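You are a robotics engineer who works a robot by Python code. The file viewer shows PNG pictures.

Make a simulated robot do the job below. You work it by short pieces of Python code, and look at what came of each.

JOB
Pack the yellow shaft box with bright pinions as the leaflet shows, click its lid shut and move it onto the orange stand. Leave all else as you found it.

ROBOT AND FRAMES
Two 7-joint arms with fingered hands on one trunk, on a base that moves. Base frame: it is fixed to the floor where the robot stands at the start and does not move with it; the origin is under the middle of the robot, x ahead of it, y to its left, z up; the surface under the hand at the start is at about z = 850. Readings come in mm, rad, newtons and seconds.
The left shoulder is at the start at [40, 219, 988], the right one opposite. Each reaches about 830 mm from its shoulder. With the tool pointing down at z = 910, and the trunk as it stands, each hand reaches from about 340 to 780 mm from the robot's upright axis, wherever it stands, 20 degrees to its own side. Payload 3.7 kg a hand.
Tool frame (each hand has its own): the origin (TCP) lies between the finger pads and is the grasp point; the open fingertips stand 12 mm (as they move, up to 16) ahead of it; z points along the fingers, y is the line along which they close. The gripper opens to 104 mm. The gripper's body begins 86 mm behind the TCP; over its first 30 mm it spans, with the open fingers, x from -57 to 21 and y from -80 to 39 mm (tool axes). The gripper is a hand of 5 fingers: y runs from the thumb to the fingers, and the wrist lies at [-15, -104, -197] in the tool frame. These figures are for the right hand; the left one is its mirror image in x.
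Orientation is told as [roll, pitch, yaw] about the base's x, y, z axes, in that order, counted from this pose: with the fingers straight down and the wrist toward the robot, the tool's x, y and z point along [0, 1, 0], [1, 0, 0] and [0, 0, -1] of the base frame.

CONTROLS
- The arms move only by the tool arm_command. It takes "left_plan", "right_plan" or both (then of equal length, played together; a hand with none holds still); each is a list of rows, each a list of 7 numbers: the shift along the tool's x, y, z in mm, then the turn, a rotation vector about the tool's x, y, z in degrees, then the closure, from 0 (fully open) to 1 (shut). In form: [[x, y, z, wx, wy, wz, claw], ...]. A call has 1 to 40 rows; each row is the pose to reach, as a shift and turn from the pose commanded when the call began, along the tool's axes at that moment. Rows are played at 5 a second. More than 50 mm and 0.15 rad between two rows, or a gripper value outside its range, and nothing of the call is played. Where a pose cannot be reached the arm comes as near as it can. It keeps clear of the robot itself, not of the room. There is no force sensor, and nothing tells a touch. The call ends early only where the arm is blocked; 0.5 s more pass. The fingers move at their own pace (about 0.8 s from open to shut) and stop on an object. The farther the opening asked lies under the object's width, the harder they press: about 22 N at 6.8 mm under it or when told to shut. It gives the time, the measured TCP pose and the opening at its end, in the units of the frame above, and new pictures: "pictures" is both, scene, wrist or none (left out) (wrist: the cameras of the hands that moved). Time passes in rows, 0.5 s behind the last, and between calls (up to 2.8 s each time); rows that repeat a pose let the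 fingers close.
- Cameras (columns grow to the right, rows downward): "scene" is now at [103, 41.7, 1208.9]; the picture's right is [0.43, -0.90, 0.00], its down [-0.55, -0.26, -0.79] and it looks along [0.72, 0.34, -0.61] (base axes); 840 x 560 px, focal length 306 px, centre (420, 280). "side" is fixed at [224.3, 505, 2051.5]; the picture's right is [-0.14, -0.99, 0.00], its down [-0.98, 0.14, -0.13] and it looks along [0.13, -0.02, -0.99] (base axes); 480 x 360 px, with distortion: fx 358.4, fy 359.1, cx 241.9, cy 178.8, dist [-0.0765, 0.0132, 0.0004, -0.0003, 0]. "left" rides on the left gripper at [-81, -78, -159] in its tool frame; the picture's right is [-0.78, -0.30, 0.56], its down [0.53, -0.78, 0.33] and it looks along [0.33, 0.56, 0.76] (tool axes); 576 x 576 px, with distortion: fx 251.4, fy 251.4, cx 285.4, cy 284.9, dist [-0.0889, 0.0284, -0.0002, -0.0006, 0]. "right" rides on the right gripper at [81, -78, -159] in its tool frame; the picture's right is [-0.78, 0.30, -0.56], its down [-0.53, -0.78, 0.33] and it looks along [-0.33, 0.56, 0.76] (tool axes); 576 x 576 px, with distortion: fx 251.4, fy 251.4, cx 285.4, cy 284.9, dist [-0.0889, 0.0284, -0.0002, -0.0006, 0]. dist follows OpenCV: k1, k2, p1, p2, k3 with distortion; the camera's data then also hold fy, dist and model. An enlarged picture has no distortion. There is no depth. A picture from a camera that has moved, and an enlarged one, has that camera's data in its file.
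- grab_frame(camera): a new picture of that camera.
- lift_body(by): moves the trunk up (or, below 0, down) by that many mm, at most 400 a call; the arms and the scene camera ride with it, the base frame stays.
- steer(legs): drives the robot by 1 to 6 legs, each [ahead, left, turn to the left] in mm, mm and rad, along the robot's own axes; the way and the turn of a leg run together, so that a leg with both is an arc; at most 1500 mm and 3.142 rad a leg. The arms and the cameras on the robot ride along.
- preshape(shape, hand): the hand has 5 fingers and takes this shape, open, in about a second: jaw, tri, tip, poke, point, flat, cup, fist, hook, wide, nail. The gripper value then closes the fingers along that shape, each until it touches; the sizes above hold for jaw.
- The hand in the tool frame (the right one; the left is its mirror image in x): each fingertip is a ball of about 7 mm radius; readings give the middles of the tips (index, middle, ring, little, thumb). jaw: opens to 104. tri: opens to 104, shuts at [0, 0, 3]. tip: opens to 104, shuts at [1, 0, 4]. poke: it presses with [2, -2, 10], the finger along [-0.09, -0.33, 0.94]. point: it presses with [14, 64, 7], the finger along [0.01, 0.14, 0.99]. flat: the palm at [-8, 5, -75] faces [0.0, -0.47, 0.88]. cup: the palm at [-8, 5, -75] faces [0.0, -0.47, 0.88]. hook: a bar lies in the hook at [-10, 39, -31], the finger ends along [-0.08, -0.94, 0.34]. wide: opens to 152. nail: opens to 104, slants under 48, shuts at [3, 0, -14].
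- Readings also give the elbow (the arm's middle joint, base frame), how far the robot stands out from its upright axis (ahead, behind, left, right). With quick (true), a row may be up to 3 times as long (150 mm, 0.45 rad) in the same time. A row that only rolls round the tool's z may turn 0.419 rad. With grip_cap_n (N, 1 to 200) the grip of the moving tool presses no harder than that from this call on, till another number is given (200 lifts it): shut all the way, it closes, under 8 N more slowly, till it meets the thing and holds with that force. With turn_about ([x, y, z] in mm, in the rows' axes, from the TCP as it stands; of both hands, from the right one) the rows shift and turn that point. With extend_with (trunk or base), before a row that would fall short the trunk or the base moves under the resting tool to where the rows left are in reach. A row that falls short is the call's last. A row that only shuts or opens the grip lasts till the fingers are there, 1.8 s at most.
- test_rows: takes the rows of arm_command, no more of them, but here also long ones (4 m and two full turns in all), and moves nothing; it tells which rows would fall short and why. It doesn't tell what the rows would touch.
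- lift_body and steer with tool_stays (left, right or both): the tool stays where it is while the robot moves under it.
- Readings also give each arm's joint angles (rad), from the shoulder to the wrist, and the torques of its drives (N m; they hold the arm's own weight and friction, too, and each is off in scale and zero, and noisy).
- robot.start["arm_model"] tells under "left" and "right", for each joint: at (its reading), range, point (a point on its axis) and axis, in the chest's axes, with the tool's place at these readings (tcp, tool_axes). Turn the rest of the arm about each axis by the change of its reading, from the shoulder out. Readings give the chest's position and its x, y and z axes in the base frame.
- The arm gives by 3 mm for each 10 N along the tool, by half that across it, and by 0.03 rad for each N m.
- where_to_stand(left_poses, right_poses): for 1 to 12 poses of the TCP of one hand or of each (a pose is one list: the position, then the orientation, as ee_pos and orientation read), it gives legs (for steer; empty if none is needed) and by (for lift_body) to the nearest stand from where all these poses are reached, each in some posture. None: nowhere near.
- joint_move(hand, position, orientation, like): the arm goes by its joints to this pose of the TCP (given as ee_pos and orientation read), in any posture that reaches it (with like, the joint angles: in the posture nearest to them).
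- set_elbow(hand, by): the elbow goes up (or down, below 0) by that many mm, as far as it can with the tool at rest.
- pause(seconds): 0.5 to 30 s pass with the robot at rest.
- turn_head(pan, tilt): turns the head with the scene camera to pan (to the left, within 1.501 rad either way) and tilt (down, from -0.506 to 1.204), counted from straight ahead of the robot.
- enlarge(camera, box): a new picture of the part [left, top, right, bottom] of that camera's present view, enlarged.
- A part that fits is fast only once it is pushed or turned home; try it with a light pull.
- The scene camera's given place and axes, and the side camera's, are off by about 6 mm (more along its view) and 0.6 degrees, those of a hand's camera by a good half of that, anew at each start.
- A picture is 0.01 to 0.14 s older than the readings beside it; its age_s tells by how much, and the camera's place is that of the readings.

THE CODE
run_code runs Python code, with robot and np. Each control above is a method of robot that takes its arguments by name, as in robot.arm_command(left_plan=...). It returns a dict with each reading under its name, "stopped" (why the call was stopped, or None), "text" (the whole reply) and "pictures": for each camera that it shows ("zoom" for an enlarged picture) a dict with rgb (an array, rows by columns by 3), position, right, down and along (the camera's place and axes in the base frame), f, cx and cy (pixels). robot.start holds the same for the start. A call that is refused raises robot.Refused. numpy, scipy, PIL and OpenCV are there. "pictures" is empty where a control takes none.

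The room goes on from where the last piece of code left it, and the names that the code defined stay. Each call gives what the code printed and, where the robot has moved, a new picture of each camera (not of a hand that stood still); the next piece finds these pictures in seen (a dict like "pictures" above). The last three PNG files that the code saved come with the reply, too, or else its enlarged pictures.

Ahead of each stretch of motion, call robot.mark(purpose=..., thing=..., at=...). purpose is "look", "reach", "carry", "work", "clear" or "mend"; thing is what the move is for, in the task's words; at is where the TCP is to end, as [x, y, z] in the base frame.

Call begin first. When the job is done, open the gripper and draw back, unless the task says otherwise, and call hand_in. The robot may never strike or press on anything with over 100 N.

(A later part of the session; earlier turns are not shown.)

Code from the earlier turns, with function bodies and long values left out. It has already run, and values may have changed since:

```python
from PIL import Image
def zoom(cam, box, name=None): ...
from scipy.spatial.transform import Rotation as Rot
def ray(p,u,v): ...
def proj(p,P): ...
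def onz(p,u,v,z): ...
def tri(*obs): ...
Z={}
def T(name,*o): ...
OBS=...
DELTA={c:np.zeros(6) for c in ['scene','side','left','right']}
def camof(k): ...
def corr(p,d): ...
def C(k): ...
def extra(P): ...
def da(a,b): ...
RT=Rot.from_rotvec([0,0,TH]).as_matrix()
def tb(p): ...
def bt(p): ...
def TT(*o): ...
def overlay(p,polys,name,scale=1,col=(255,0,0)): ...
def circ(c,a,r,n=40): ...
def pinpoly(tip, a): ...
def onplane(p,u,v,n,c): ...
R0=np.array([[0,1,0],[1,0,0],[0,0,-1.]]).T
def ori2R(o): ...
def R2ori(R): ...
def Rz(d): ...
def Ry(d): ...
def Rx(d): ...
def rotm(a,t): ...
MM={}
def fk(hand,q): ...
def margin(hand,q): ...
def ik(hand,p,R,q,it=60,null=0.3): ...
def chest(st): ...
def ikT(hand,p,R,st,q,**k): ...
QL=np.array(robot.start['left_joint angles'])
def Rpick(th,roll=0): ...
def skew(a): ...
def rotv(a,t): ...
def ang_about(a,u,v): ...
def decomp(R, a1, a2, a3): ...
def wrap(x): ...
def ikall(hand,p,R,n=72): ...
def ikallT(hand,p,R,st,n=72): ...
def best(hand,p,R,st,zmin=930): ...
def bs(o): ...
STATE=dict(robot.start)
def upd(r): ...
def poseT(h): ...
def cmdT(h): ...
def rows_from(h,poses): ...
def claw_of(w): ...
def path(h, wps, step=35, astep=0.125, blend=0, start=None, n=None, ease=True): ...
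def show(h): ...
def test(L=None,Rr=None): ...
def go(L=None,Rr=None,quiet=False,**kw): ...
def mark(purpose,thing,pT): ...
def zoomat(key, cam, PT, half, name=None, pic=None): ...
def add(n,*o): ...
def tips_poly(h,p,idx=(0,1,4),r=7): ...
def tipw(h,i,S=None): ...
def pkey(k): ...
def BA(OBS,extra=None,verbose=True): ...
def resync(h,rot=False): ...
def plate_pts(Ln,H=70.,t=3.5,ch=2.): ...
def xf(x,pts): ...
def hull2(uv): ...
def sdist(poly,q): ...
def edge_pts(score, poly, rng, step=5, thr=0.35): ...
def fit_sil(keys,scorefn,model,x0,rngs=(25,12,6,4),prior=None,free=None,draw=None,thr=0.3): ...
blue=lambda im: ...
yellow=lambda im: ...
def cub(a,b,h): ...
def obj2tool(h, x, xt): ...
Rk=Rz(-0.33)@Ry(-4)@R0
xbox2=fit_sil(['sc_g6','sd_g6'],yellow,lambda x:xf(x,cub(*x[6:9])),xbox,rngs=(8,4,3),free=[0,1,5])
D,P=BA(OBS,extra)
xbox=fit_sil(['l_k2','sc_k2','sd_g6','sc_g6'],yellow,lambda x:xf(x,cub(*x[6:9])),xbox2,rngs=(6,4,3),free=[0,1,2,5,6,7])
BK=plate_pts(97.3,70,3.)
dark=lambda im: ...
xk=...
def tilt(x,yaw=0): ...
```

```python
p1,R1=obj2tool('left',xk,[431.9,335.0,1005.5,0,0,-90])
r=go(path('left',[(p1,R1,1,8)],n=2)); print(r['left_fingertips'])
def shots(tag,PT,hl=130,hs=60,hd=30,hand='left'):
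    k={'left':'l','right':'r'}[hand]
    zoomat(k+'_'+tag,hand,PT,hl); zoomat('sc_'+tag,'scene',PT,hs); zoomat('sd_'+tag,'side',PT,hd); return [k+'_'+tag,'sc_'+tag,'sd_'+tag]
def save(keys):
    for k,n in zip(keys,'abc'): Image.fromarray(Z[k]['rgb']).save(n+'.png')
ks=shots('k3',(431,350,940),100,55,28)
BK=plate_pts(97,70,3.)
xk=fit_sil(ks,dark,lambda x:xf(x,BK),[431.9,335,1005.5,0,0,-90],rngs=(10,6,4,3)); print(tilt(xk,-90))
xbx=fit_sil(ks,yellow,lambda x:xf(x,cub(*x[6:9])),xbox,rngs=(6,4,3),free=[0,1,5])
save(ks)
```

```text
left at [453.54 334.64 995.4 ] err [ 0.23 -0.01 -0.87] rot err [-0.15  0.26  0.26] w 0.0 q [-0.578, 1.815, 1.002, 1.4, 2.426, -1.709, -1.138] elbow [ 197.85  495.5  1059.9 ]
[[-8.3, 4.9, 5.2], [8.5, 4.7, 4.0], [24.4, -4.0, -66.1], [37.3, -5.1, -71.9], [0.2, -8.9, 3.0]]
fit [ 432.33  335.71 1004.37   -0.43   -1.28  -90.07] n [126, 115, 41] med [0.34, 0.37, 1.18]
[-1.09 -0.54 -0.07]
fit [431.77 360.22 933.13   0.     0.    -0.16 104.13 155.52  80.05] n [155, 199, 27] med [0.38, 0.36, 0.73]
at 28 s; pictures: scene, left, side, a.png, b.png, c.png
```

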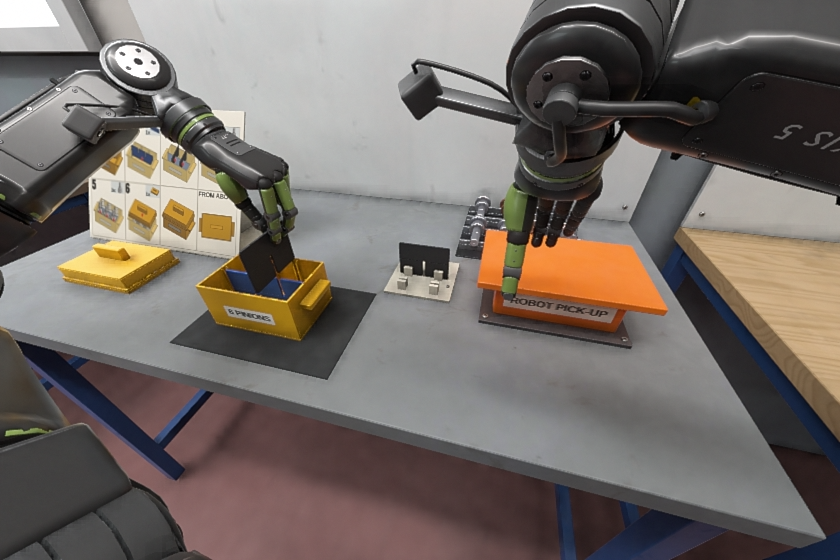

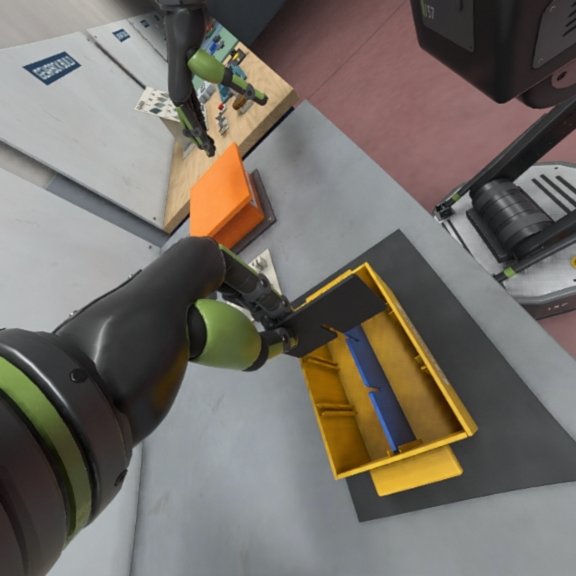

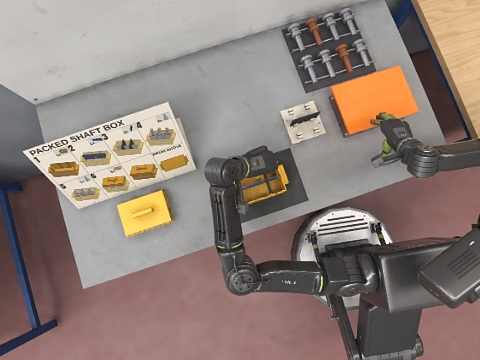

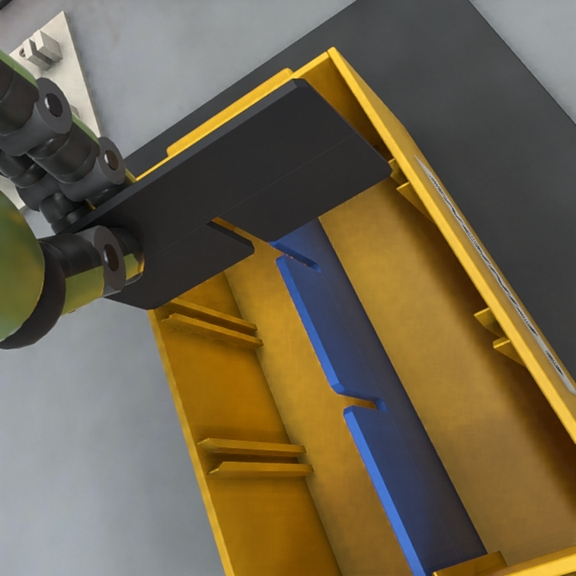

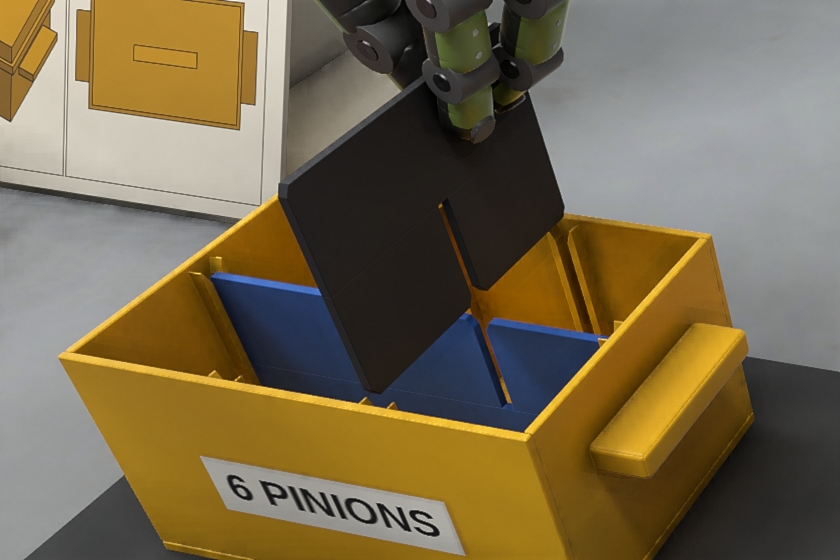

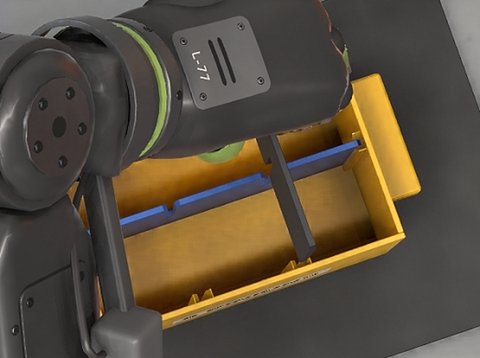

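```python
p1,R1=obj2tool('left',xk,[431.8,335.1,1002,0,0,-90])
L=[(p1,R1,1),(p1-[0,0,5],R1,1),(p1-[0,0,11],R1,1)]
L+=path('left',[(p1-[0,0,76.5],R1,1,10)],start=L[-1],ease=False)
L+=[L[-1]]
r=go(L); print(r['left_fingertips'])
ks=shots('k4',(431,350,920),130,55,28); save(ks[:2])
```

```text
left at [452.51 334.03 918.1 ] err [-0.19 -0.21  0.91] rot err [-0.21  0.01 -0.  ] w 0.0 q [-0.637, 1.705, 0.92, 1.543, 2.347, -1.578, -1.204] elbow [ 181.56  504.01 1027.6 ]
[[-9.1, 4.5, 3.8], [8.5, 4.7, 4.0], [24.4, -4.0, -66.1], [37.3, -5.1, -71.9], [0.2, -8.9, 3.0]]
at 30 s; pictures: scene, left, side, a.png, b.png
```

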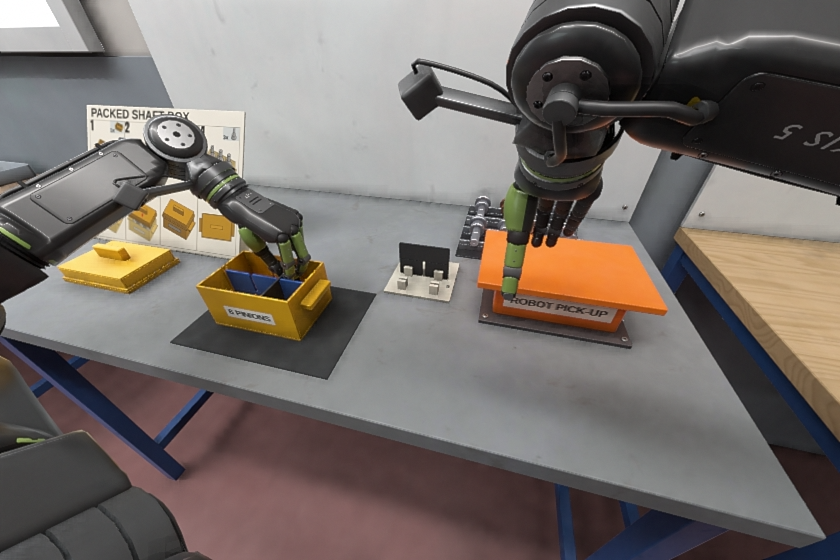

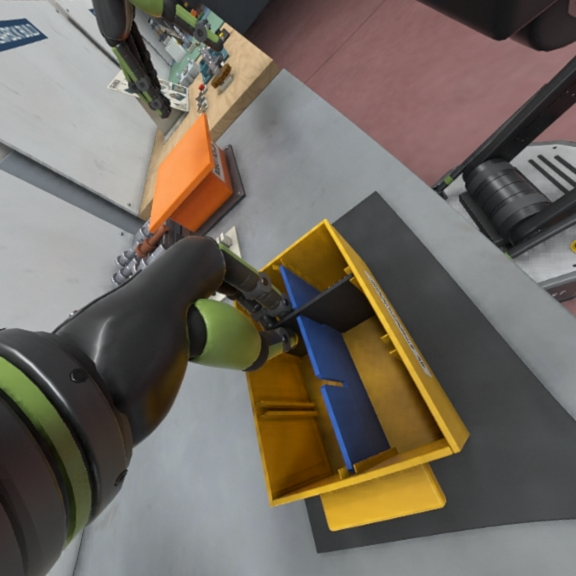

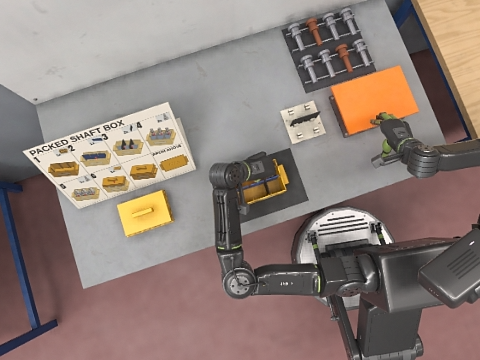

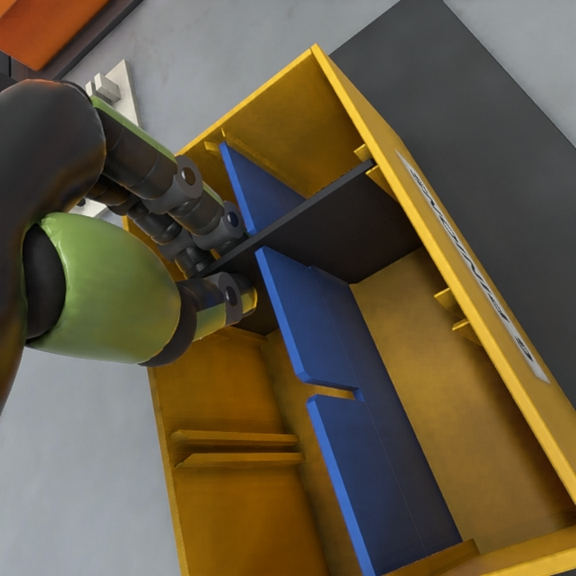

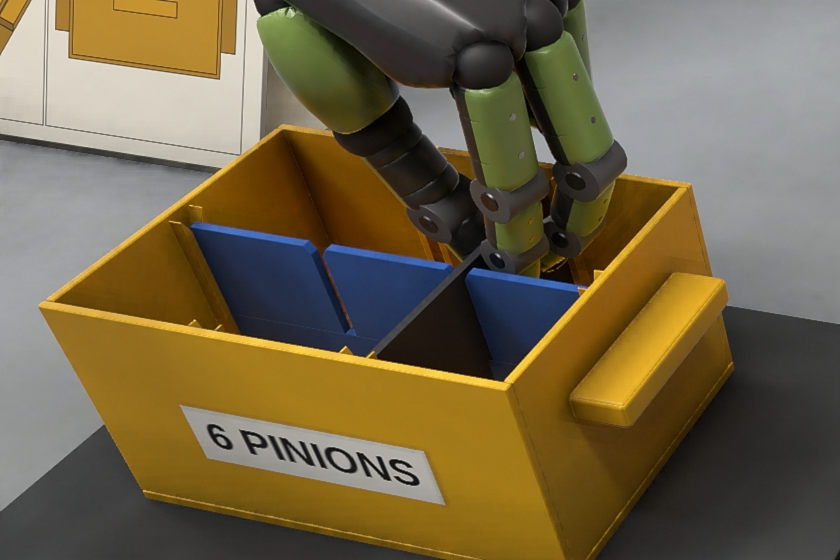

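```python
pK,RK=p1.copy(),R1.copy()
p,R=cmdT('left')
mark('clear','black divider',p+[0,0,25])
L=[(p+[0,0,0.5],R,claw_of(8)),(p+[0,0,1.5],R,claw_of(15))]
L+=path('left',[(p+[0,0,25],R,claw_of(17),14)],start=L[-1],ease=False)
r=go(L,quiet=True)
mark('reach','second black divider',(587,158.5,917.5))
L=path('left',[(p+[2,-3,60],Rz(4)@R,claw_of(22),22),((570,195,978),Rz(-8)@Rk,None,38),((586.3,159.5,955),Rk,None,22),((586.3,159.5,917.5),Rk,claw_of(18),12)],blend=0.9)
L+=[(L[-1][0],Rk,1.0)]
r=go(L); print(r['left_fingertips'])
zoomat('l_k5','left',(587,140,905),90,'a.png')
zoomat('sc_k5','scene',(431,362,915),55,'b.png');
```

```text
left at [587.52 159.64 918.4 ] err [1.22 0.14 0.9 ] rot err [-0.06  0.33  0.01] w 0.2 q [-0.719, 2.33, 0.813, 1.812, 1.435, -1.019, 1.162] elbow [ 280.54  394.22 1153.9 ]
[[-9.8, 7.3, 5.0], [8.2, 6.3, 3.6], [25.1, -7.2, -57.1], [36.0, -8.1, -64.1], [0.5, -7.3, 3.4]]
at 37 s; pictures: scene, left, side, a.png, b.png
```

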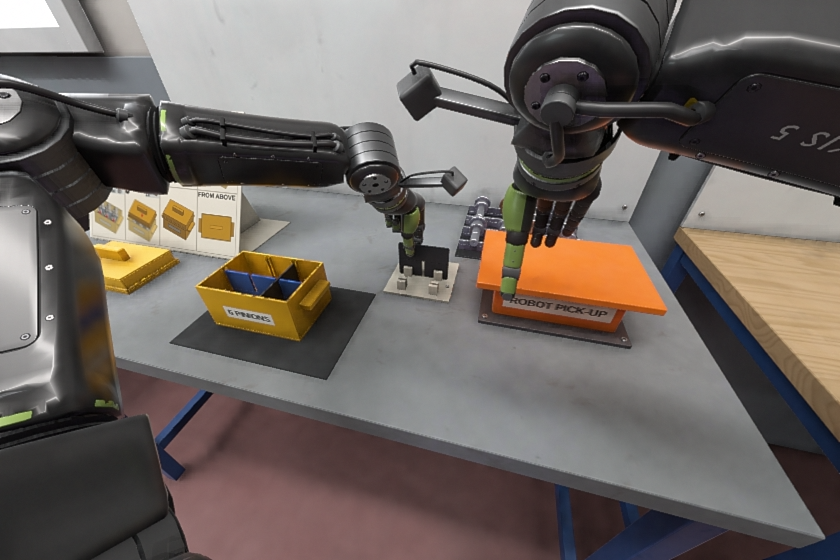

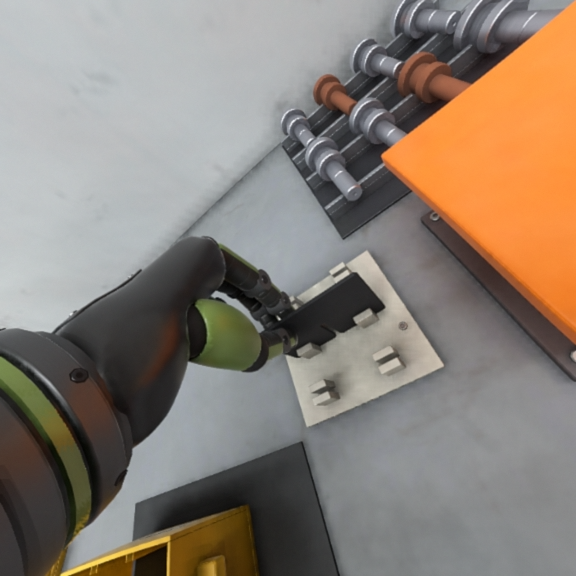

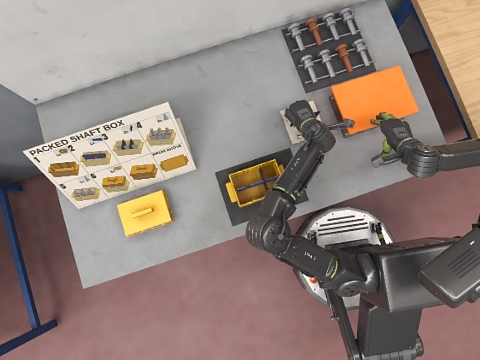

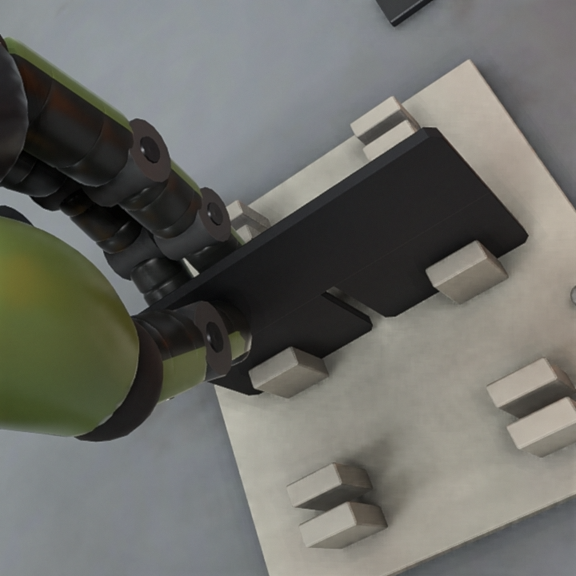

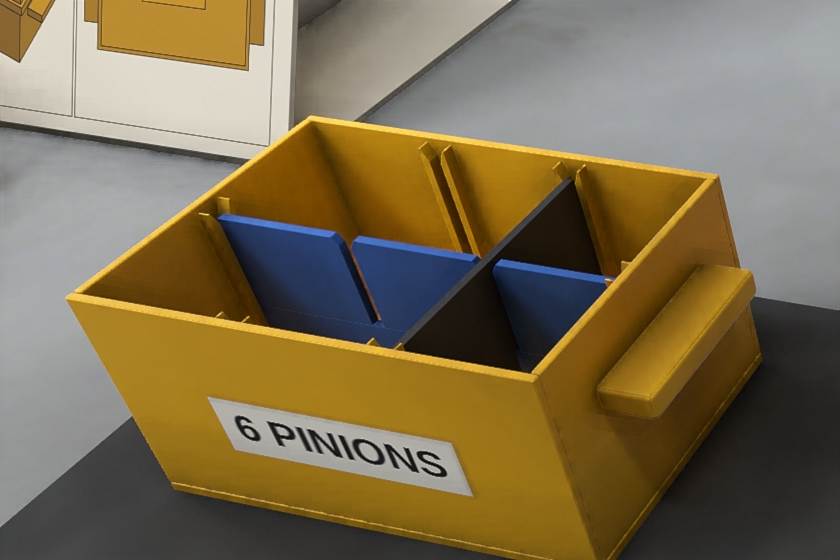

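```python
pt=pK+[2,50.7,7]
mark('carry','second black divider',pt-[0,0,83])
p,R=cmdT('left')
L=path('left',[(p+[0,0,30],R,1,14),(p+[0,0,80],R,1,28),(p+[-15,45,96],Rz(-12)@R,1,30),(pt+[4,-8,12],RK,1,38),(pt,RK,1,12)],blend=0.9)
r=go(L); print(r['left_fingertips'])
ks=shots('k6',(431,375,940),110,60,28)
xk=fit_sil(ks,dark,lambda x:xf(x,BK),[431.9,385.7,1009,0,0,-90],rngs=(20,12,6,4,3),draw=['a.png','b.png','c.png']); print(tilt(xk,-90))
xbx=fit_sil(ks,yellow,lambda x:xf(x,cub(*x[6:9])),xbox,rngs=(6,4,3),free=[0,1,5])
```

```text
left at [ 454.82  385.1  1000.1 ] err [ 0.12  0.16 -0.59] rot err [0.13 0.02 0.22] w 0.2 q [-0.597, 1.819, 1.037, 1.236, 2.379, -1.85, -1.237] elbow [ 194.61  494.49 1060.7 ]
[[-9.8, 7.3, 5.0], [8.2, 5.8, 3.8], [25.4, -3.8, -65.8], [36.9, -4.7, -71.1], [0.5, -7.3, 3.4]]
fit [ 431.97  383.47 1009.67    2.06   -0.8   -88.29] n [89, 134, 50] med [0.38, 0.46, 0.41]
[ 0.8  -1.83  1.7 ]
fit [431.78 360.31 933.13   0.     0.    -0.07 104.13 155.52  80.05] n [139, 204, 47] med [0.8, 0.21, 0.7]
at 41 s; pictures: scene, left, side, a.png, b.png, c.png
```

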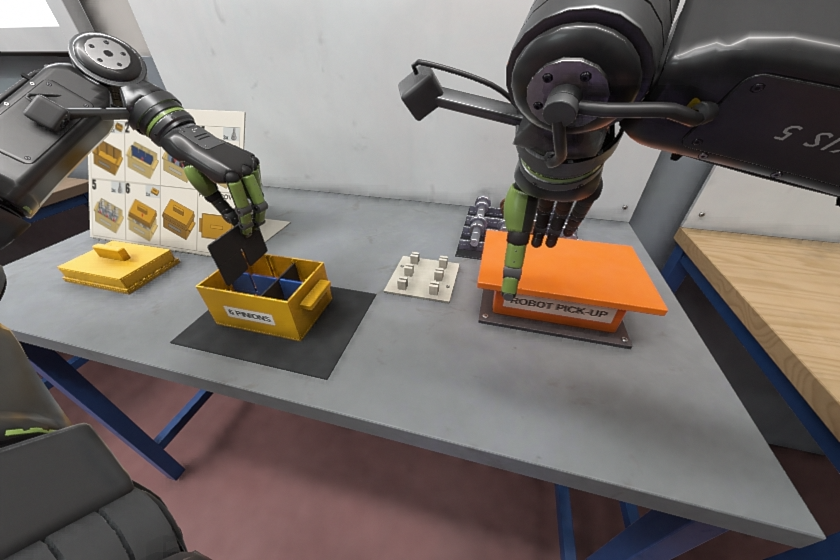

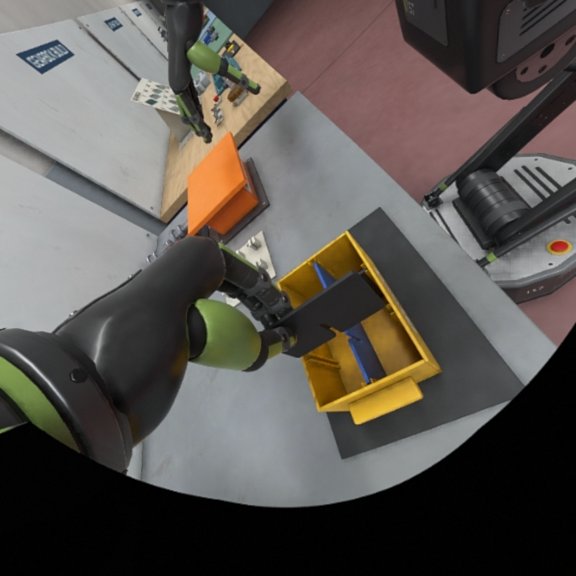

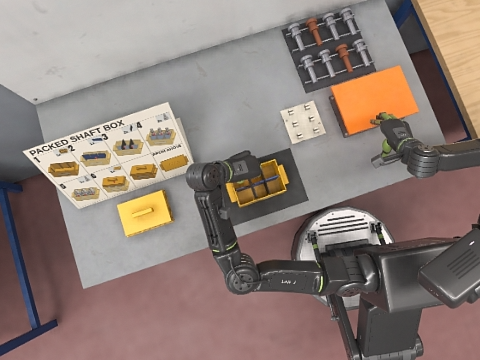

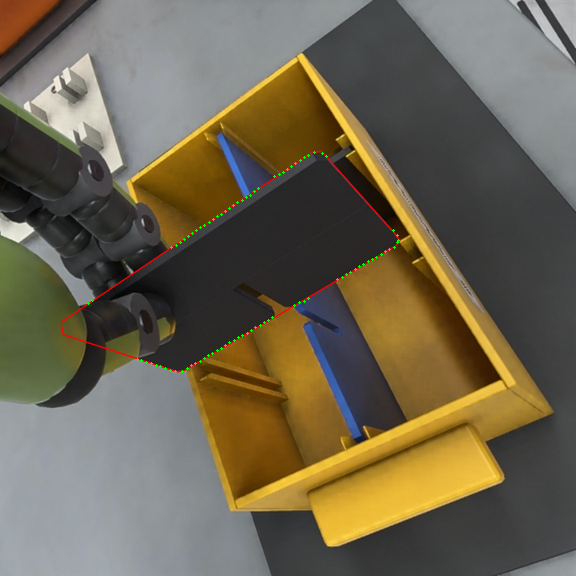

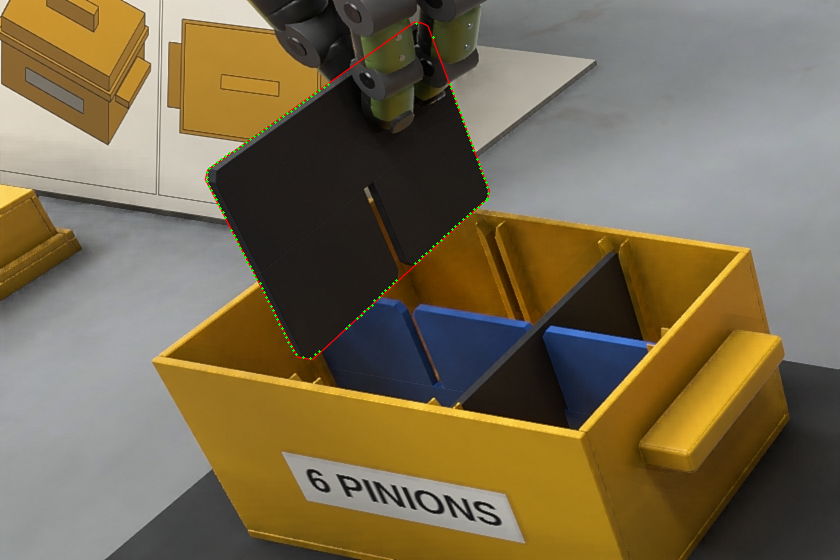

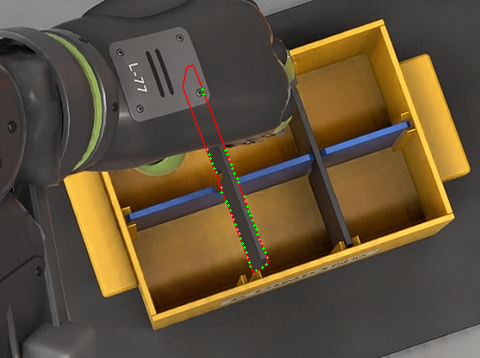

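```python
p1,R1=obj2tool('left',xk,[431.8,385.7,1005,0,0,-90.05])
p,R=cmdT('left')
L=path('left',[(p1,R1,1,8)],n=2)+[(p1-[0,0,3],R1,1),(p1-[0,0,8],R1,1),(p1-[0,0,14],R1,1)]
L+=path('left',[(p1-[0,0,80],R1,1,10)],start=L[-1],ease=False)
L+=[L[-1]]
r=go(L); print(r['left_fingertips'])
ks=shots('k7',(431,370,920),130,55,28); save(ks)
```

```text
left at [454.33 384.68 917.2 ] err [ 0.08 -1.65  1.92] rot err [-0.09 -0.26  0.2 ] w 0.2 q [-0.695, 1.716, 0.949, 1.34, 2.365, -1.728, -1.36] elbow [ 187.24  504.45 1027.9 ]
[[-9.8, 7.3, 5.0], [8.2, 5.8, 3.8], [25.4, -3.8, -65.8], [36.9, -4.7, -71.1], [0.5, -7.3, 3.4]]
at 44 s; pictures: scene, left, side, a.png, b.png, c.png
```

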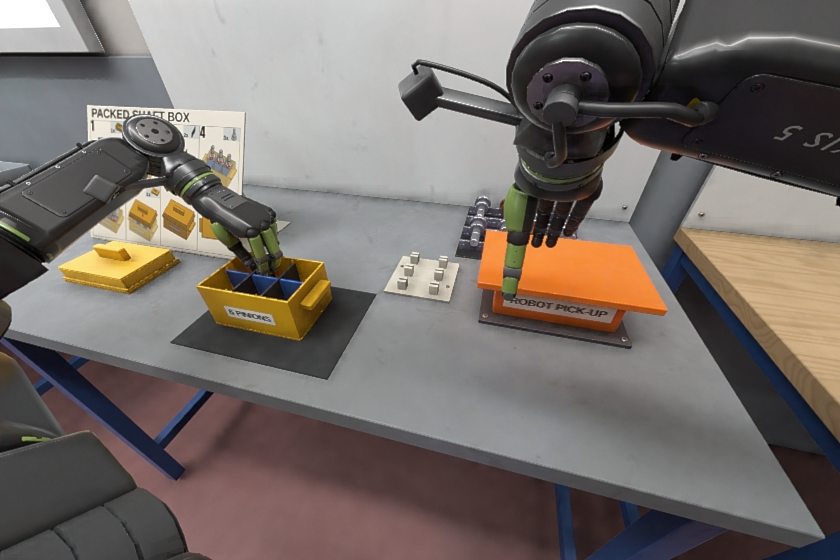

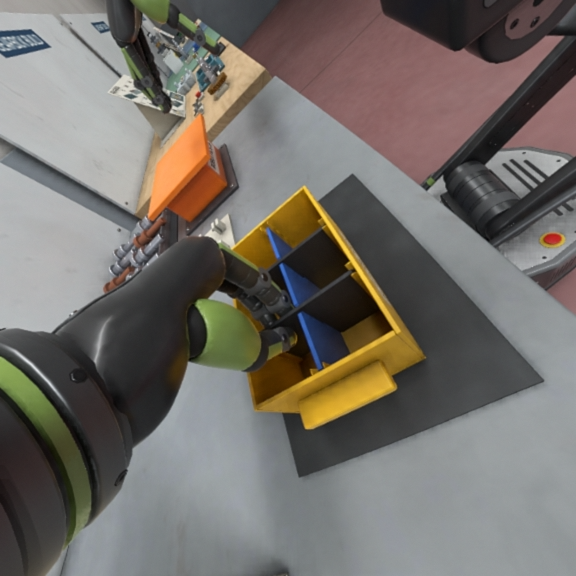

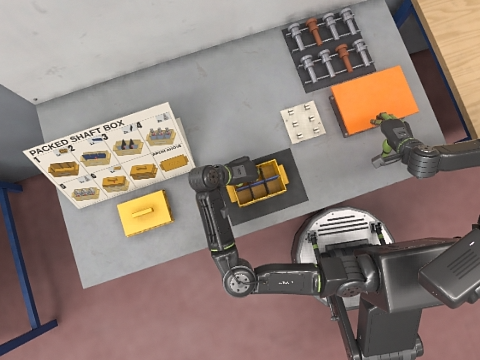

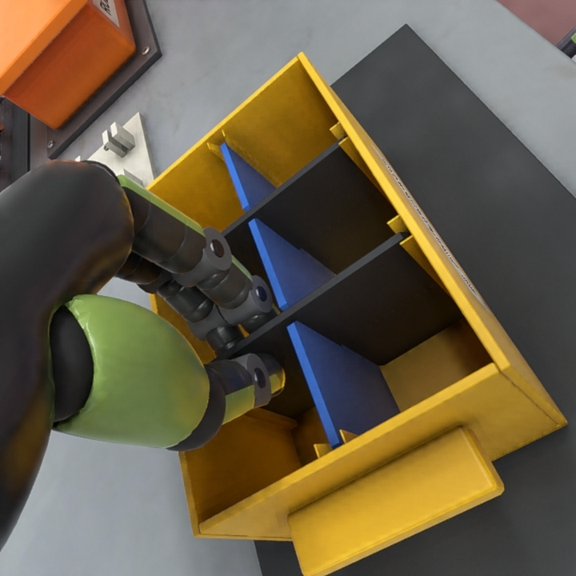

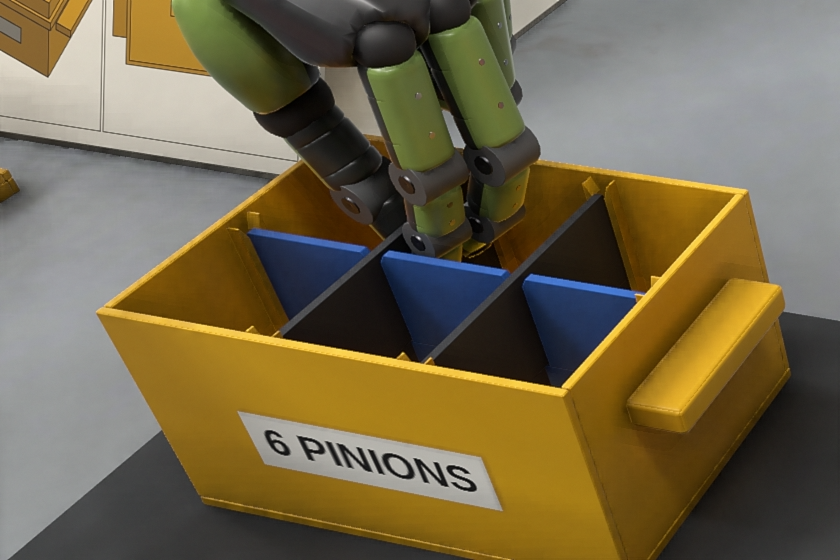

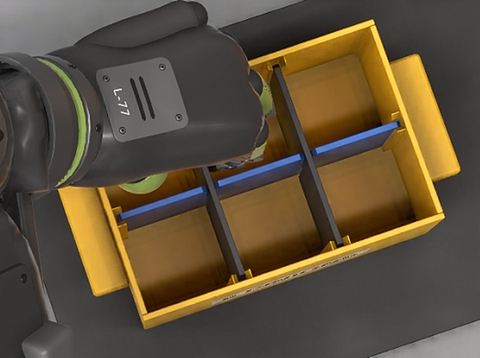

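```python
def hand_spheres(hand,w):
    o=w/2+7
    def seg(a,b,ra,rb,n): return [(*(np.array(a)*(1-t)+np.array(b)*t),ra*(1-t)+rb*t) for t in np.linspace(0,1,n)]
    S=[]
    S+=seg((8.5,o,4),(9,o+8,-12),7,9,3)+seg((9,o+8,-12),(10,o*0.7+20,-35),9,9,3)+seg((10,o*0.7+20,-35),(10,25,-72),9,12,4)
    S+=seg((-8.5,o,4),(-9,o+11,-10),7,9,3)+seg((-9,o+11,-10),(-10,o*0.7+27,-33),9,9,3)+seg((-10,o*0.7+27,-33),(-10,28,-72),9,12,4)
    S+=seg((0,-o,4),(0,-o-12,-12),8,10,3)+seg((0,-o-12,-12),(0,-o*0.6-34,-35),10,12,3)+seg((0,-o*0.4-38,-58),(0,-35,-90),20,20,3)
    S+=[(-25,-6,-57,8),(-25,5,-37,10),(-27,28,-40,10),(-28,22,-72,12),(-36,-8,-62,8),(-38,0,-45,10),(-43,18,-45,10),(-45,15,-75,12)]
    for x in (5,-17,-39): S+=seg((x,12,-85),(x*0.7-5,-35,-112),19,22,3)
    S+=seg((-15,-50,-125),(-15,-71,-153),35,38,2)+[(-15,-104,-197,48)]
    S+=[(87,-88,-173,27)]+seg((30,-80,-165),(70,-88,-173),12,12,3)
    S=np.array(S,float)
    if hand=='left': S[:,0]*=-1
    return S
def placed(hand,p,R,w): S=hand_spheres(hand,w).copy(); S[:,:3]=S[:,:3]@R.T+p; return S
def ss(A,B): 
    d=np.linalg.norm(A[:,None,:3]-B[None,:,:3],axis=2)-A[:,None,3]-B[None,:,3]; return d.min()
def segd(c,A,B):
    d=B-A; t=np.clip(((c-A)*d).sum(-1)/(d*d).sum(-1),0,1); return np.linalg.norm(A+t[:,None]*d-c,axis=1)
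def good(hand,p,R,st,n=48,ret=False):
    Q,E=ikallT(hand,p,R,st,n)
    sel=Q[:,5]<0 if len(Q) else []
    if not len(Q) or not sel.any(): return (-1,None,None) if ret else -1
    Q=Q[sel];E=E[sel]; rg=MM[hand][5]; m=np.minimum(Q-rg[:,0],rg[:,1]-Q).min(1)
    sx=-1 if hand=='left' else 1; p=np.array(p,float)
    W=p+R@[-15*sx,-104,-197]; cam=p+R@[87*sx,-88,-173]
    m=np.minimum(m,(segd(cam,np.broadcast_to(W,E.shape),E)-27-45)/50)
    m=np.minimum(m,np.maximum(E[:,2]-850-70,293-70-E[:,0])/150)
    c,Rc=chest(st); El=(E-c)@Rc
    m=np.minimum(m,(-sx*El[:,1]-230)/200+0.3)
    m=np.minimum(m,np.abs(Q[:,5])*2)
    i=m.argmax(); return (m[i],Q[i],E[i]) if ret else m[i]
def Rhand(phi,th): return Rz(phi-180)@Ry(90)@Rpick(th)   # right tool with the pinion upright, fingers toward azimuth phi
print(Rhand(90,10).round(2).tolist(), Rhand(90,10)@[np.cos(.1745),0,-np.sin(.1745)])
PINS={'p0':(698,51),'p1':(698,-15.3),'p3':(698,-148),'p4':(824.5,51),'p6':(824.5,-82),'p7':(824.5,-148)}
CELLS=[(431.8+a,360.3+b) for a in (25.5,-25.5) for b in (-51,0,51)]
import itertools,time
t0=time.time(); out=[]
for st in itertools.product((140,170,200),(-20,40,100),(10,20,30),(100,180)):
    mp=min(good('right',(x+42,y,882),Rpick(12),st) for x,y in [PINS[k] for k in ('p0','p4','p7')])
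    if mp<0.2: continue
    ml=max((min(good('left',(x,y,z),Rz(yaw)@R0,st) for (x,y) in (CELLS[3],CELLS[2]) for z in (944,1050)),yaw) for yaw in (-20,-40,-60,-80))
    out.append((min(mp,ml[0]),mp,ml,st,good('left',(464,742,900),R0,st)))
out.sort(key=lambda o:-o[0])
for o in out[:14]: print(np.round(o[:2],2),np.round(o[2],2),o[3],round(o[4],2))
print(time.time()-t0)
```

```text
[[0.0, 1.0, -0.0], [0.17, 0.0, 0.98], [0.98, -0.0, -0.17]] [0. 0. 1.]
[0.32 0.33] [  0.32 -40.  ] (170, -20, 30, 180) -1
[0.26 0.26] [  0.33 -40.  ] (170, -20, 30, 100) -1
[0.25 0.33] [  0.25 -40.  ] (200, -20, 30, 100) -1
[0.24 0.25] [  0.24 -60.  ] (170, 100, 30, 100) 0.59
[0.23 0.38] [  0.23 -40.  ] (200, -20, 30, 180) -1
[0.23 0.36] [  0.23 -60.  ] (200, 40, 30, 100) 0.39
[0.23 0.32] [  0.23 -60.  ] (170, 100, 30, 180) 0.61
[0.21 0.21] [  0.41 -40.  ] (140, -20, 30, 180) -1
[0.21 0.21] [  0.28 -40.  ] (140, 40, 30, 180) 0.36
[0.2  0.27] [  0.2 -40. ] (170, 40, 30, 100) 0.38
[0.19 0.37] [  0.19 -60.  ] (200, 40, 30, 180) 0.44
[0.19 0.32] [  0.19 -60.  ] (200, -20, 20, 180) 0.11
[0.19 0.22] [  0.19 -40.  ] (170, -20, 20, 180) 0.0
[0.19 0.32] [  0.19 -40.  ] (170, 40, 30, 180) 0.41
1.5959560871124268
at 44 s; pictures: none, as the robot has not moved
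```

```python
for z in (200,300): print([onz(C('sd_rob'),u,v,z) for u,v in [(100,160),(205,70),(297,140)]])
out=[]
for st in itertools.product((120,150,180,210),(-20,20,60,100,140),(25,35,45),(60,130,200)):
    mp=max((min(good('right',(x+42,y,882),Rpick(th),st) for x,y in [PINS[k] for k in ('p0','p3','p4','p7')]),th) for th in (5,15,22))
    if mp[0]<0.3: continue
    ml=max((min(good('left',(x,y,z),Rz(yaw)@R0,st) for (x,y) in (CELLS[3],CELLS[2]) for z in (944,1050)),yaw) for yaw in (-10,-25,-40,-55))
    out.append((min(mp[0],ml[0]),mp,ml,st,good('left',(464,742,900),Rz(0)@R0,st)))
out.sort(key=lambda o:-o[0])
for o in out[:20]: print(np.round(o[1],2),np.round(o[2],2),o[3],round(o[4],2))
st=out[0][3]
for k,(x,y) in PINS.items(): print(k,good('right',(x+42,y,882),Rpick(15),st,ret=True))
for (x,y) in CELLS: print(good('left',(x,y,944),Rz(-30)@R0,st,ret=True))
```

```text
[array([ 56.24, 269.14, 200.  ]), array([252.69, -51.66, 200.  ]), array([  33.42, -261.61,  200.  ])]
[array([ 65.32, 281.69, 300.  ]), array([251.16, -21.79, 300.  ]), array([  43.74, -220.4 ,  300.  ])]
[ 0.5 22. ] [  0.5 -25. ] (150, -20, 45, 200) -1
[ 0.43 22.  ] [  0.59 -25.  ] (120, -20, 45, 200) -1
[ 0.43 22.  ] [  0.45 -25.  ] (120, -20, 35, 200) -1
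[ 0.43 22.  ] [  0.49 -40.  ] (120, 60, 45, 130) -1
[ 0.42 22.  ] [  0.49 -25.  ] (150, -20, 45, 130) -1
[ 0.42 22.  ] [  0.42 -40.  ] (180, 20, 45, 200) -1
[ 0.41 22.  ] [  0.44 -25.  ] (120, -20, 35, 130) -1
[ 0.41 15.  ] [  0.45 -25.  ] (180, -20, 45, 60) -1
[ 0.46 22.  ] [  0.41 -25.  ] (180, -20, 45, 200) -1
[ 0.46 22.  ] [  0.4 -40. ] (150, -20, 35, 200) -1
[ 0.4 22. ] [  0.45 -40.  ] (150, 20, 45, 200) -1
[ 0.4 22. ] [  0.55 -10.  ] (120, -20, 45, 60) -1
[ 0.4 22. ] [  0.56 -25.  ] (120, 20, 45, 60) -1
[ 0.4 22. ] [  0.46 -40.  ] (120, 20, 35, 130) -1
[ 0.39 22.  ] [  0.42 -55.  ] (120, 140, 35, 200) 0.65
[ 0.4 22. ] [  0.39 -25.  ] (150, -20, 35, 60) -1
[ 0.39 22.  ] [  0.44 -40.  ] (150, 60, 45, 130) -1
[ 0.39 22.  ] [  0.47 -40.  ] (120, 20, 35, 200) -1
[ 0.39 22.  ] [  0.4 -25. ] (180, -20, 45, 130) -1
[ 0.39 22.  ] [  0.45 -55.  ] (120, 100, 35, 200) 0.57
p0 (np.float64(0.6518452156689991), array([ 1.51,  1.38, -1.87,  1.86,  1.4 , -0.54, -0.34]), array([ 606.83, -311.87, 1175.98]))
p1 (np.float64(0.6071287289063994), array([-0.42,  1.75, -0.09,  1.91,  1.72, -0.34, -0.63]), array([ 584.2 , -340.72, 1228.01]))
p3 (np.float64(0.6074546289743273), array([ 1.02,  1.87, -1.56,  1.85,  2.25, -0.49, -1.4 ]), array([ 507.89, -411.95, 1225.89]))
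p4 (np.float64(0.5667241320513233), array([ 1.51,  1.17, -1.87,  1.26,  2.08, -0.62, -1.06]), array([ 635.15, -250.42, 1172.74]))
p6 (np.float64(0.4561631919880858), array([ 1.7 ,  1.44, -2.11,  1.3 ,  2.32, -0.69, -1.42]), array([ 596.68, -328.01, 1183.98]))
p7 (np.float64(0.3738843359709505), array([-0.67,  1.63,  0.21,  1.25,  2.49, -0.76, -1.64]), array([ 579.27, -351.06, 1192.42]))
(np.float64(0.6799999999999997), array([ 1.66,  0.59, -1.84,  1.79,  1.71, -0.7 , -0.18]), array([ 104.57,  468.35, 1208.3 ]))
(np.float64(0.6545773280387905), array([ 1.6 ,  0.64, -1.76,  1.66,  1.83, -0.78, -0.41]), array([  89.34,  472.55, 1192.61]))
(np.float64(0.5780386428796505), array([ 1.64,  0.65, -1.84,  1.5 ,  2.04, -0.8 , -0.66]), array([  87.49,  472.62, 1202.68]))
(np.float64(0.538821883713889), array([ 0.8 ,  0.54, -0.75,  1.97,  1.22, -1.46, -0.25]), array([  67.03,  417.8 , 1005.14]))
(np.float64(0.6616900783347128), array([ 1.62,  0.8 , -1.78,  1.84,  1.79, -0.77, -0.38]), array([  39.92,  478.82, 1195.18]))
(np.float64(0.5929564746582181), array([ 1.68,  0.8 , -1.87,  1.68,  2.  , -0.78, -0.64]), array([  37.52,  478.42, 1207.39]))
at 44 s; pictures: none, as the robot has not moved
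```

```python
def track(hand,q,poses,st,null=0.0,qrest=None,k=0.0):
    out=[];c,Rc=chest(st); rg=MM[hand][5]; q=np.array(q,float)
    for p,R,*_ in poses:
        pl=Rc.T@(np.array(p)-c);Rl=Rc.T@R
        for it in range(4):
            pp,RR,pts,axs=fk(hand,q)
            e=np.r_[(pl-pp)/300,Rot.from_matrix(Rl@RR.T).as_rotvec()]
            J=np.r_[np.cross(axs,pp-pts).T/300,axs.T]; Ji=J.T@np.linalg.inv(J@J.T+1e-4*np.eye(6))
            g=null*(np.exp(-(q-rg[:,0])/0.25)-np.exp(-(rg[:,1]-q)/0.25))
            if qrest is not None: g=g+k*(qrest-q)
            q=np.clip(q+Ji@e+(np.eye(7)-Ji@J)@g*(it<3),rg[:,0],rg[:,1])
        pp,RR,pts,_=fk(hand,q); out.append((q.copy(),np.linalg.norm(pp-pl),pts@Rc.T+c))
    return out
st0=(0,1.5,-10.8,0)
hist=[((635.65,137,951),R0,[-0.791,2.512,0.853,1.464,1.689,-1.038,0.927]),((630,136,915),R0,[-0.831,2.484,0.84,1.546,1.599,-0.99,1.021]),((431.7,361.5,1002),R0,[-0.096,1.597,0.873,1.993,1.543,-1.744,0.583]),
((431.5,358.5,915.7),Ry(-7.6)@R0,[-0.197,1.232,0.909,2.255,1.257,-1.665,0.562]),((543.5,158.4,943),Rk,[-0.585,2.281,0.81,1.953,1.473,-1.103,1.203]),((451.8,338.7,999.6),Rz(-90)@Rk,[-0.59,1.852,0.997,1.356,2.44,-1.756,-1.136])]
for null,k in ((0,0),(0.1,0),(0,0.05)):
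    q=QL.copy(); cur=(bt(robot.start['left_ee_pos']),RT.T@R0,0); print(null,k)
    for p,R,qa in hist:
        pl=path('left',[(p,R,0)],start=cur); o=track('left',q,pl,st0,null,MM['left'][5].mean(1),k); q=o[-1][0]; cur=pl[-1]; print('  ',q,np.array(qa),round(o[-1][1],1))
```

```text
0 0
   [-0.69  2.57  0.64  1.46  1.85 -0.9   0.89] [-0.79  2.51  0.85  1.46  1.69 -1.04  0.93] 12.8
   [-0.73  2.57  0.63  1.54  1.75 -0.85  1.  ] [-0.83  2.48  0.84  1.55  1.6  -0.99  1.02] 4.3
   [ 0.53  1.63  0.21  1.99  1.56 -1.69  0.57] [-0.1   1.6   0.87  1.99  1.54 -1.74  0.58] 0.0
   [ 0.3   1.01  0.62  2.26  1.08 -1.97  0.41] [-0.2   1.23  0.91  2.25  1.26 -1.67  0.56] 0.0
   [ 1.22  0.73 -0.56  1.95  0.83 -2.    0.81] [-0.58  2.28  0.81  1.95  1.47 -1.1   1.2 ] 0.0
   [ 1.36  1.17 -0.48  1.34  2.03 -2.01 -0.88] [-0.59  1.85  1.    1.36  2.44 -1.76 -1.14] 19.5
0.1 0
   [-0.75  2.54  0.77  1.46  1.75 -0.98  0.91] [-0.79  2.51  0.85  1.46  1.69 -1.04  0.93] 0.0
   [-0.81  2.5   0.79  1.54  1.63 -0.96  1.01] [-0.83  2.48  0.84  1.55  1.6  -0.99  1.02] 0.0
   [ 0.02  1.59  0.75  1.99  1.54 -1.73  0.57] [-0.1   1.6   0.87  1.99  1.54 -1.74  0.58] 0.0
   [-0.09  1.21  0.82  2.26  1.22 -1.72  0.52] [-0.2   1.23  0.91  2.25  1.26 -1.67  0.56] 0.0
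   [-0.52  2.33  0.71  1.95  1.51 -1.03  1.21] [-0.58  2.28  0.81  1.95  1.47 -1.1   1.2 ] 0.0
   [-0.51  1.87  0.86  1.34  2.48 -1.74 -1.18] [-0.59  1.85  1.    1.36  2.44 -1.76 -1.14] 0.0
0 0.05
   [-0.71  2.57  0.67  1.46  1.83 -0.92  0.89] [-0.79  2.51  0.85  1.46  1.69 -1.04  0.93] 8.6
   [-0.74  2.57  0.65  1.54  1.74 -0.86  1.  ] [-0.83  2.48  0.84  1.55  1.6  -0.99  1.02] 2.2
   [ 0.65  1.78 -0.01  1.99  1.66 -1.53  0.57] [-0.1   1.6   0.87  1.99  1.54 -1.74  0.58] 0.0
   [ 1.    1.99 -0.73  2.26  1.48 -1.02  0.68] [-0.2   1.23  0.91  2.25  1.26 -1.67  0.56] 0.0
   [ 1.23  0.73 -0.57  1.95  0.83 -1.99  0.82] [-0.58  2.28  0.81  1.95  1.47 -1.1   1.2 ] 0.0
   [ 1.34  1.15 -0.42  1.33  2.   -2.01 -0.87] [-0.59  1.85  1.    1.36  2.44 -1.76 -1.14] 25.8
at 44 s; pictures: none, as the robot has not moved
```

```python
def metrics(hand,o,poses):
    sx=-1 if hand=='left' else 1; m=9;cf=999;ez=999;er=0;j6=9;dq=0
    for i,((q,e,pts),(p,R,*_)) in enumerate(zip(o,poses)):
        m=min(m,margin(hand,q).min()); er=max(er,e); j6=min(j6,abs(q[5]))
        cf=min(cf,segd(p+R@[87*sx,-88,-173],pts[5:6],pts[4:5])[0]-27-45)
        ez=min(ez,max(pts[3][2]-850-60,293-60-pts[3][0]))
        if i: dq=max(dq,np.abs(q-o[i-1][0]).max())
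    return np.array([m,cf,ez,er,j6,dq])
def simR(st,H,phi,th,q=None,verbose=False):
    Rh=Rhand(phi,th);Rp=Rpick(th); H=np.array(H,float); res=[]
    if q is None: q=good('right',H,Rh,st,ret=True)[1]
    if q is None: return None
    for k,(x,y) in PINS.items():
        g=np.array([x+42,y,882.]); up=g+[0,0,90]
        pl=path('right',[(up,Rp,0),(g,Rp,0),(up,Rp,0),(H,Rh,0)],start=(H,Rh,0),astep=0.14,step=45,ease=False)
        o=track('right',q,pl,st,0.12); q=o[-1][0]; res.append(metrics('right',o,pl))
        if verbose: print(k,res[-1],o[len(o)//2][0],q,o[-1][2][3])
    res=np.array(res); return np.r_[res[:,:3].min(0),res[:,3].max(),res[:,4].min(),res[:,5].max()]
def simL(st,H,yaw,q=None,verbose=False):
    R=Rz(yaw)@R0; H=np.array(H,float)+[0,0,33]
    pl=path('left',[(H,R,0)],start=(H,R,0),n=10)
    if q is None:
        Q,E=ikallT('left',H,R,st)
        if not len(Q): return None
        q=Q[np.abs(Q-STATE['left_joint angles']).sum(1).argmin()]
    q=track('left',q,pl,st,0.12)[-1][0]; res=[]
    for x,y in CELLS:
        g=np.array([x,y,944.]); up=g+[0,0,105]
        pl=path('left',[(up,R,0),(g,R,0),(up,R,0),(H,R,0)],start=(H,R,0),step=45,ease=False)
        o=track('left',q,pl,st,0.12); q=o[-1][0]; res.append(metrics('left',o,pl))
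        if verbose: print(res[-1],o[len(o)//2][0],o[len(o)//2][2][3],q)
    res=np.array(res); return np.r_[res[:,:3].min(0),res[:,3].max(),res[:,4].min(),res[:,5].max()]
t0=time.time()
for st in [(170,90,30,120),(150,40,35,130),(150,0,40,150),(140,100,35,160)]:
    print(st)
    for H in [(540,200,1030),(600,130,1040)]:
        for phi in (70,100): print('  R',H,phi,simR(st,H,phi,18))
        for yaw in (-20,-45): print('  L',H,yaw,simL(st,H,yaw))
print(time.time()-t0)
```

```text
(170, 90, 30, 120)
  R (540, 200, 1030) 70 None
  R (540, 200, 1030) 100 None
  L (540, 200, 1030) -20 [  0.02  34.14 177.35   0.     1.03   0.17]
  L (540, 200, 1030) -45 [  0.16  32.27 140.12   0.     1.09   0.15]
  R (600, 130, 1040) 70 None
  R (600, 130, 1040) 100 None
  L (600, 130, 1040) -20 [  0.02  34.14 180.3    0.     1.01   0.18]
  L (600, 130, 1040) -45 [  0.16  32.31 140.91   0.     1.09   0.18]
(150, 40, 35, 130)
  R (540, 200, 1030) 70 None
  R (540, 200, 1030) 100 None
  L (540, 200, 1030) -20 [  0.21  34.15 155.38   0.     1.03   0.15]
  L (540, 200, 1030) -45 [  0.37  25.53 133.23   0.     1.12   0.14]
  R (600, 130, 1040) 70 None
  R (600, 130, 1040) 100 None
  L (600, 130, 1040) -20 [  0.21  34.15 161.33   0.     1.     0.17]
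  L (600, 130, 1040) -45 [  0.36  25.72 139.86   0.     1.1    0.17]
(150, 0, 40, 150)
  R (540, 200, 1030) 70 None
  R (540, 200, 1030) 100 None
  L (540, 200, 1030) -20 [  0.34  34.08 146.27   0.     1.03   0.14]
  L (540, 200, 1030) -45 [  0.49  16.81 140.37   0.     1.15   0.13]
  R (600, 130, 1040) 70 None
  R (600, 130, 1040) 100 None
  L (600, 130, 1040) -20 [  0.34  34.12 155.78   0.     0.99   0.16]
  L (600, 130, 1040) -45 [  0.33  17.16 144.74   0.     1.11   0.17]
(140, 100, 35, 160)
  R (540, 200, 1030) 70 None
  R (540, 200, 1030) 100 None
  L (540, 200, 1030) -20 [  0.16  34.14 173.95   0.     0.97   0.16]
  L (540, 200, 1030) -45 [  0.3   31.68 145.94   0.     1.04   0.15]
  R (600, 130, 1040) 70 None
  R (600, 130, 1040) 100 [   0.    -45.91  -35.68 1017.95    0.1     6.  ]
  L (600, 130, 1040) -20 [  0.16  34.14 189.84   0.     0.93   0.19]
  L (600, 130, 1040) -45 [  0.23  31.97 168.32   0.     1.01   0.2 ]
5.317529916763306
at 44 s; pictures: none, as the robot has not moved
```

```python
for st in [(150,40,35,130),(150,0,40,150)]:
    print(st)
    for H in [(540,230,1020),(600,230,1020),(660,230,1020),(620,150,1020),(680,130,1020)]:
        print(H,'L',[round(good('left',np.array(H)+[0,0,33],Rz(y)@R0,st),2) for y in (-20,-45)],'R',[(phi,round(float(good('right',H,Rhand(phi,18),st)),2)) for phi in (60,90,120,150,180)])
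for H,phi in [((600,230,1020),120),((600,230,1020),150),((660,230,1020),120)]: print(good('right',H,Rhand(phi,18),(150,40,35,130),ret=True))
```

```text
(150, 40, 35, 130)
(540, 230, 1020) L [np.float64(0.68), np.float64(0.68)] R [(60, 0.0), (90, -1.0), (120, 0.17), (150, 0.6), (180, 0.51)]
(600, 230, 1020) L [np.float64(0.49), np.float64(0.45)] R [(60, 0.12), (90, 0.07), (120, 0.37), (150, 0.59), (180, 0.43)]
(660, 230, 1020) L [np.float64(0.22), np.float64(0.13)] R [(60, 0.23), (90, 0.25), (120, 0.59), (150, 0.56), (180, 0.24)]
(620, 150, 1020) L [np.float64(0.15), np.float64(0.14)] R [(60, -1.0), (90, -1.0), (120, 0.36), (150, 0.54), (180, 0.34)]
(680, 130, 1020) L [np.float64(-0.18), np.float64(-0.24)] R [(60, 0.02), (90, 0.18), (120, 0.58), (150, 0.54), (180, 0.17)]
(150, 0, 40, 150)
(540, 230, 1020) L [np.float64(0.68), np.float64(0.64)] R [(60, -0.06), (90, -1.0), (120, 0.19), (150, 0.61), (180, 0.54)]
(600, 230, 1020) L [np.float64(0.43), np.float64(0.35)] R [(60, 0.18), (90, 0.12), (120, 0.38), (150, 0.62), (180, 0.46)]
(660, 230, 1020) L [np.float64(0.12), np.float64(-0.03)] R [(60, 0.29), (90, 0.28), (120, 0.59), (150, 0.58), (180, 0.29)]
(620, 150, 1020) L [np.float64(0.12), np.float64(0.08)] R [(60, -1.0), (90, 0.01), (120, 0.34), (150, 0.57), (180, 0.41)]
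(680, 130, 1020) L [np.float64(-0.23), np.float64(-0.35)] R [(60, 0.06), (90, 0.17), (120, 0.56), (150, 0.56), (180, 0.22)]
(np.float64(0.3686357632055173), array([ 1.37,  1.2 , -1.52,  2.14,  0.81, -0.22,  2.03]), array([ 581.76, -280.1 , 1090.49]))
(np.float64(0.5937789612049538), array([ 0.97,  0.92, -0.88,  1.67,  2.27, -0.87,  0.33]), array([ 592.3 , -217.62, 1011.54]))
(np.float64(0.5911395584440651), array([ 1.  ,  1.12, -1.04,  1.92,  1.59, -0.36,  1.13]), array([ 579.68, -268.12, 1042.5 ]))
at 44 s; pictures: none, as the robot has not moved
```

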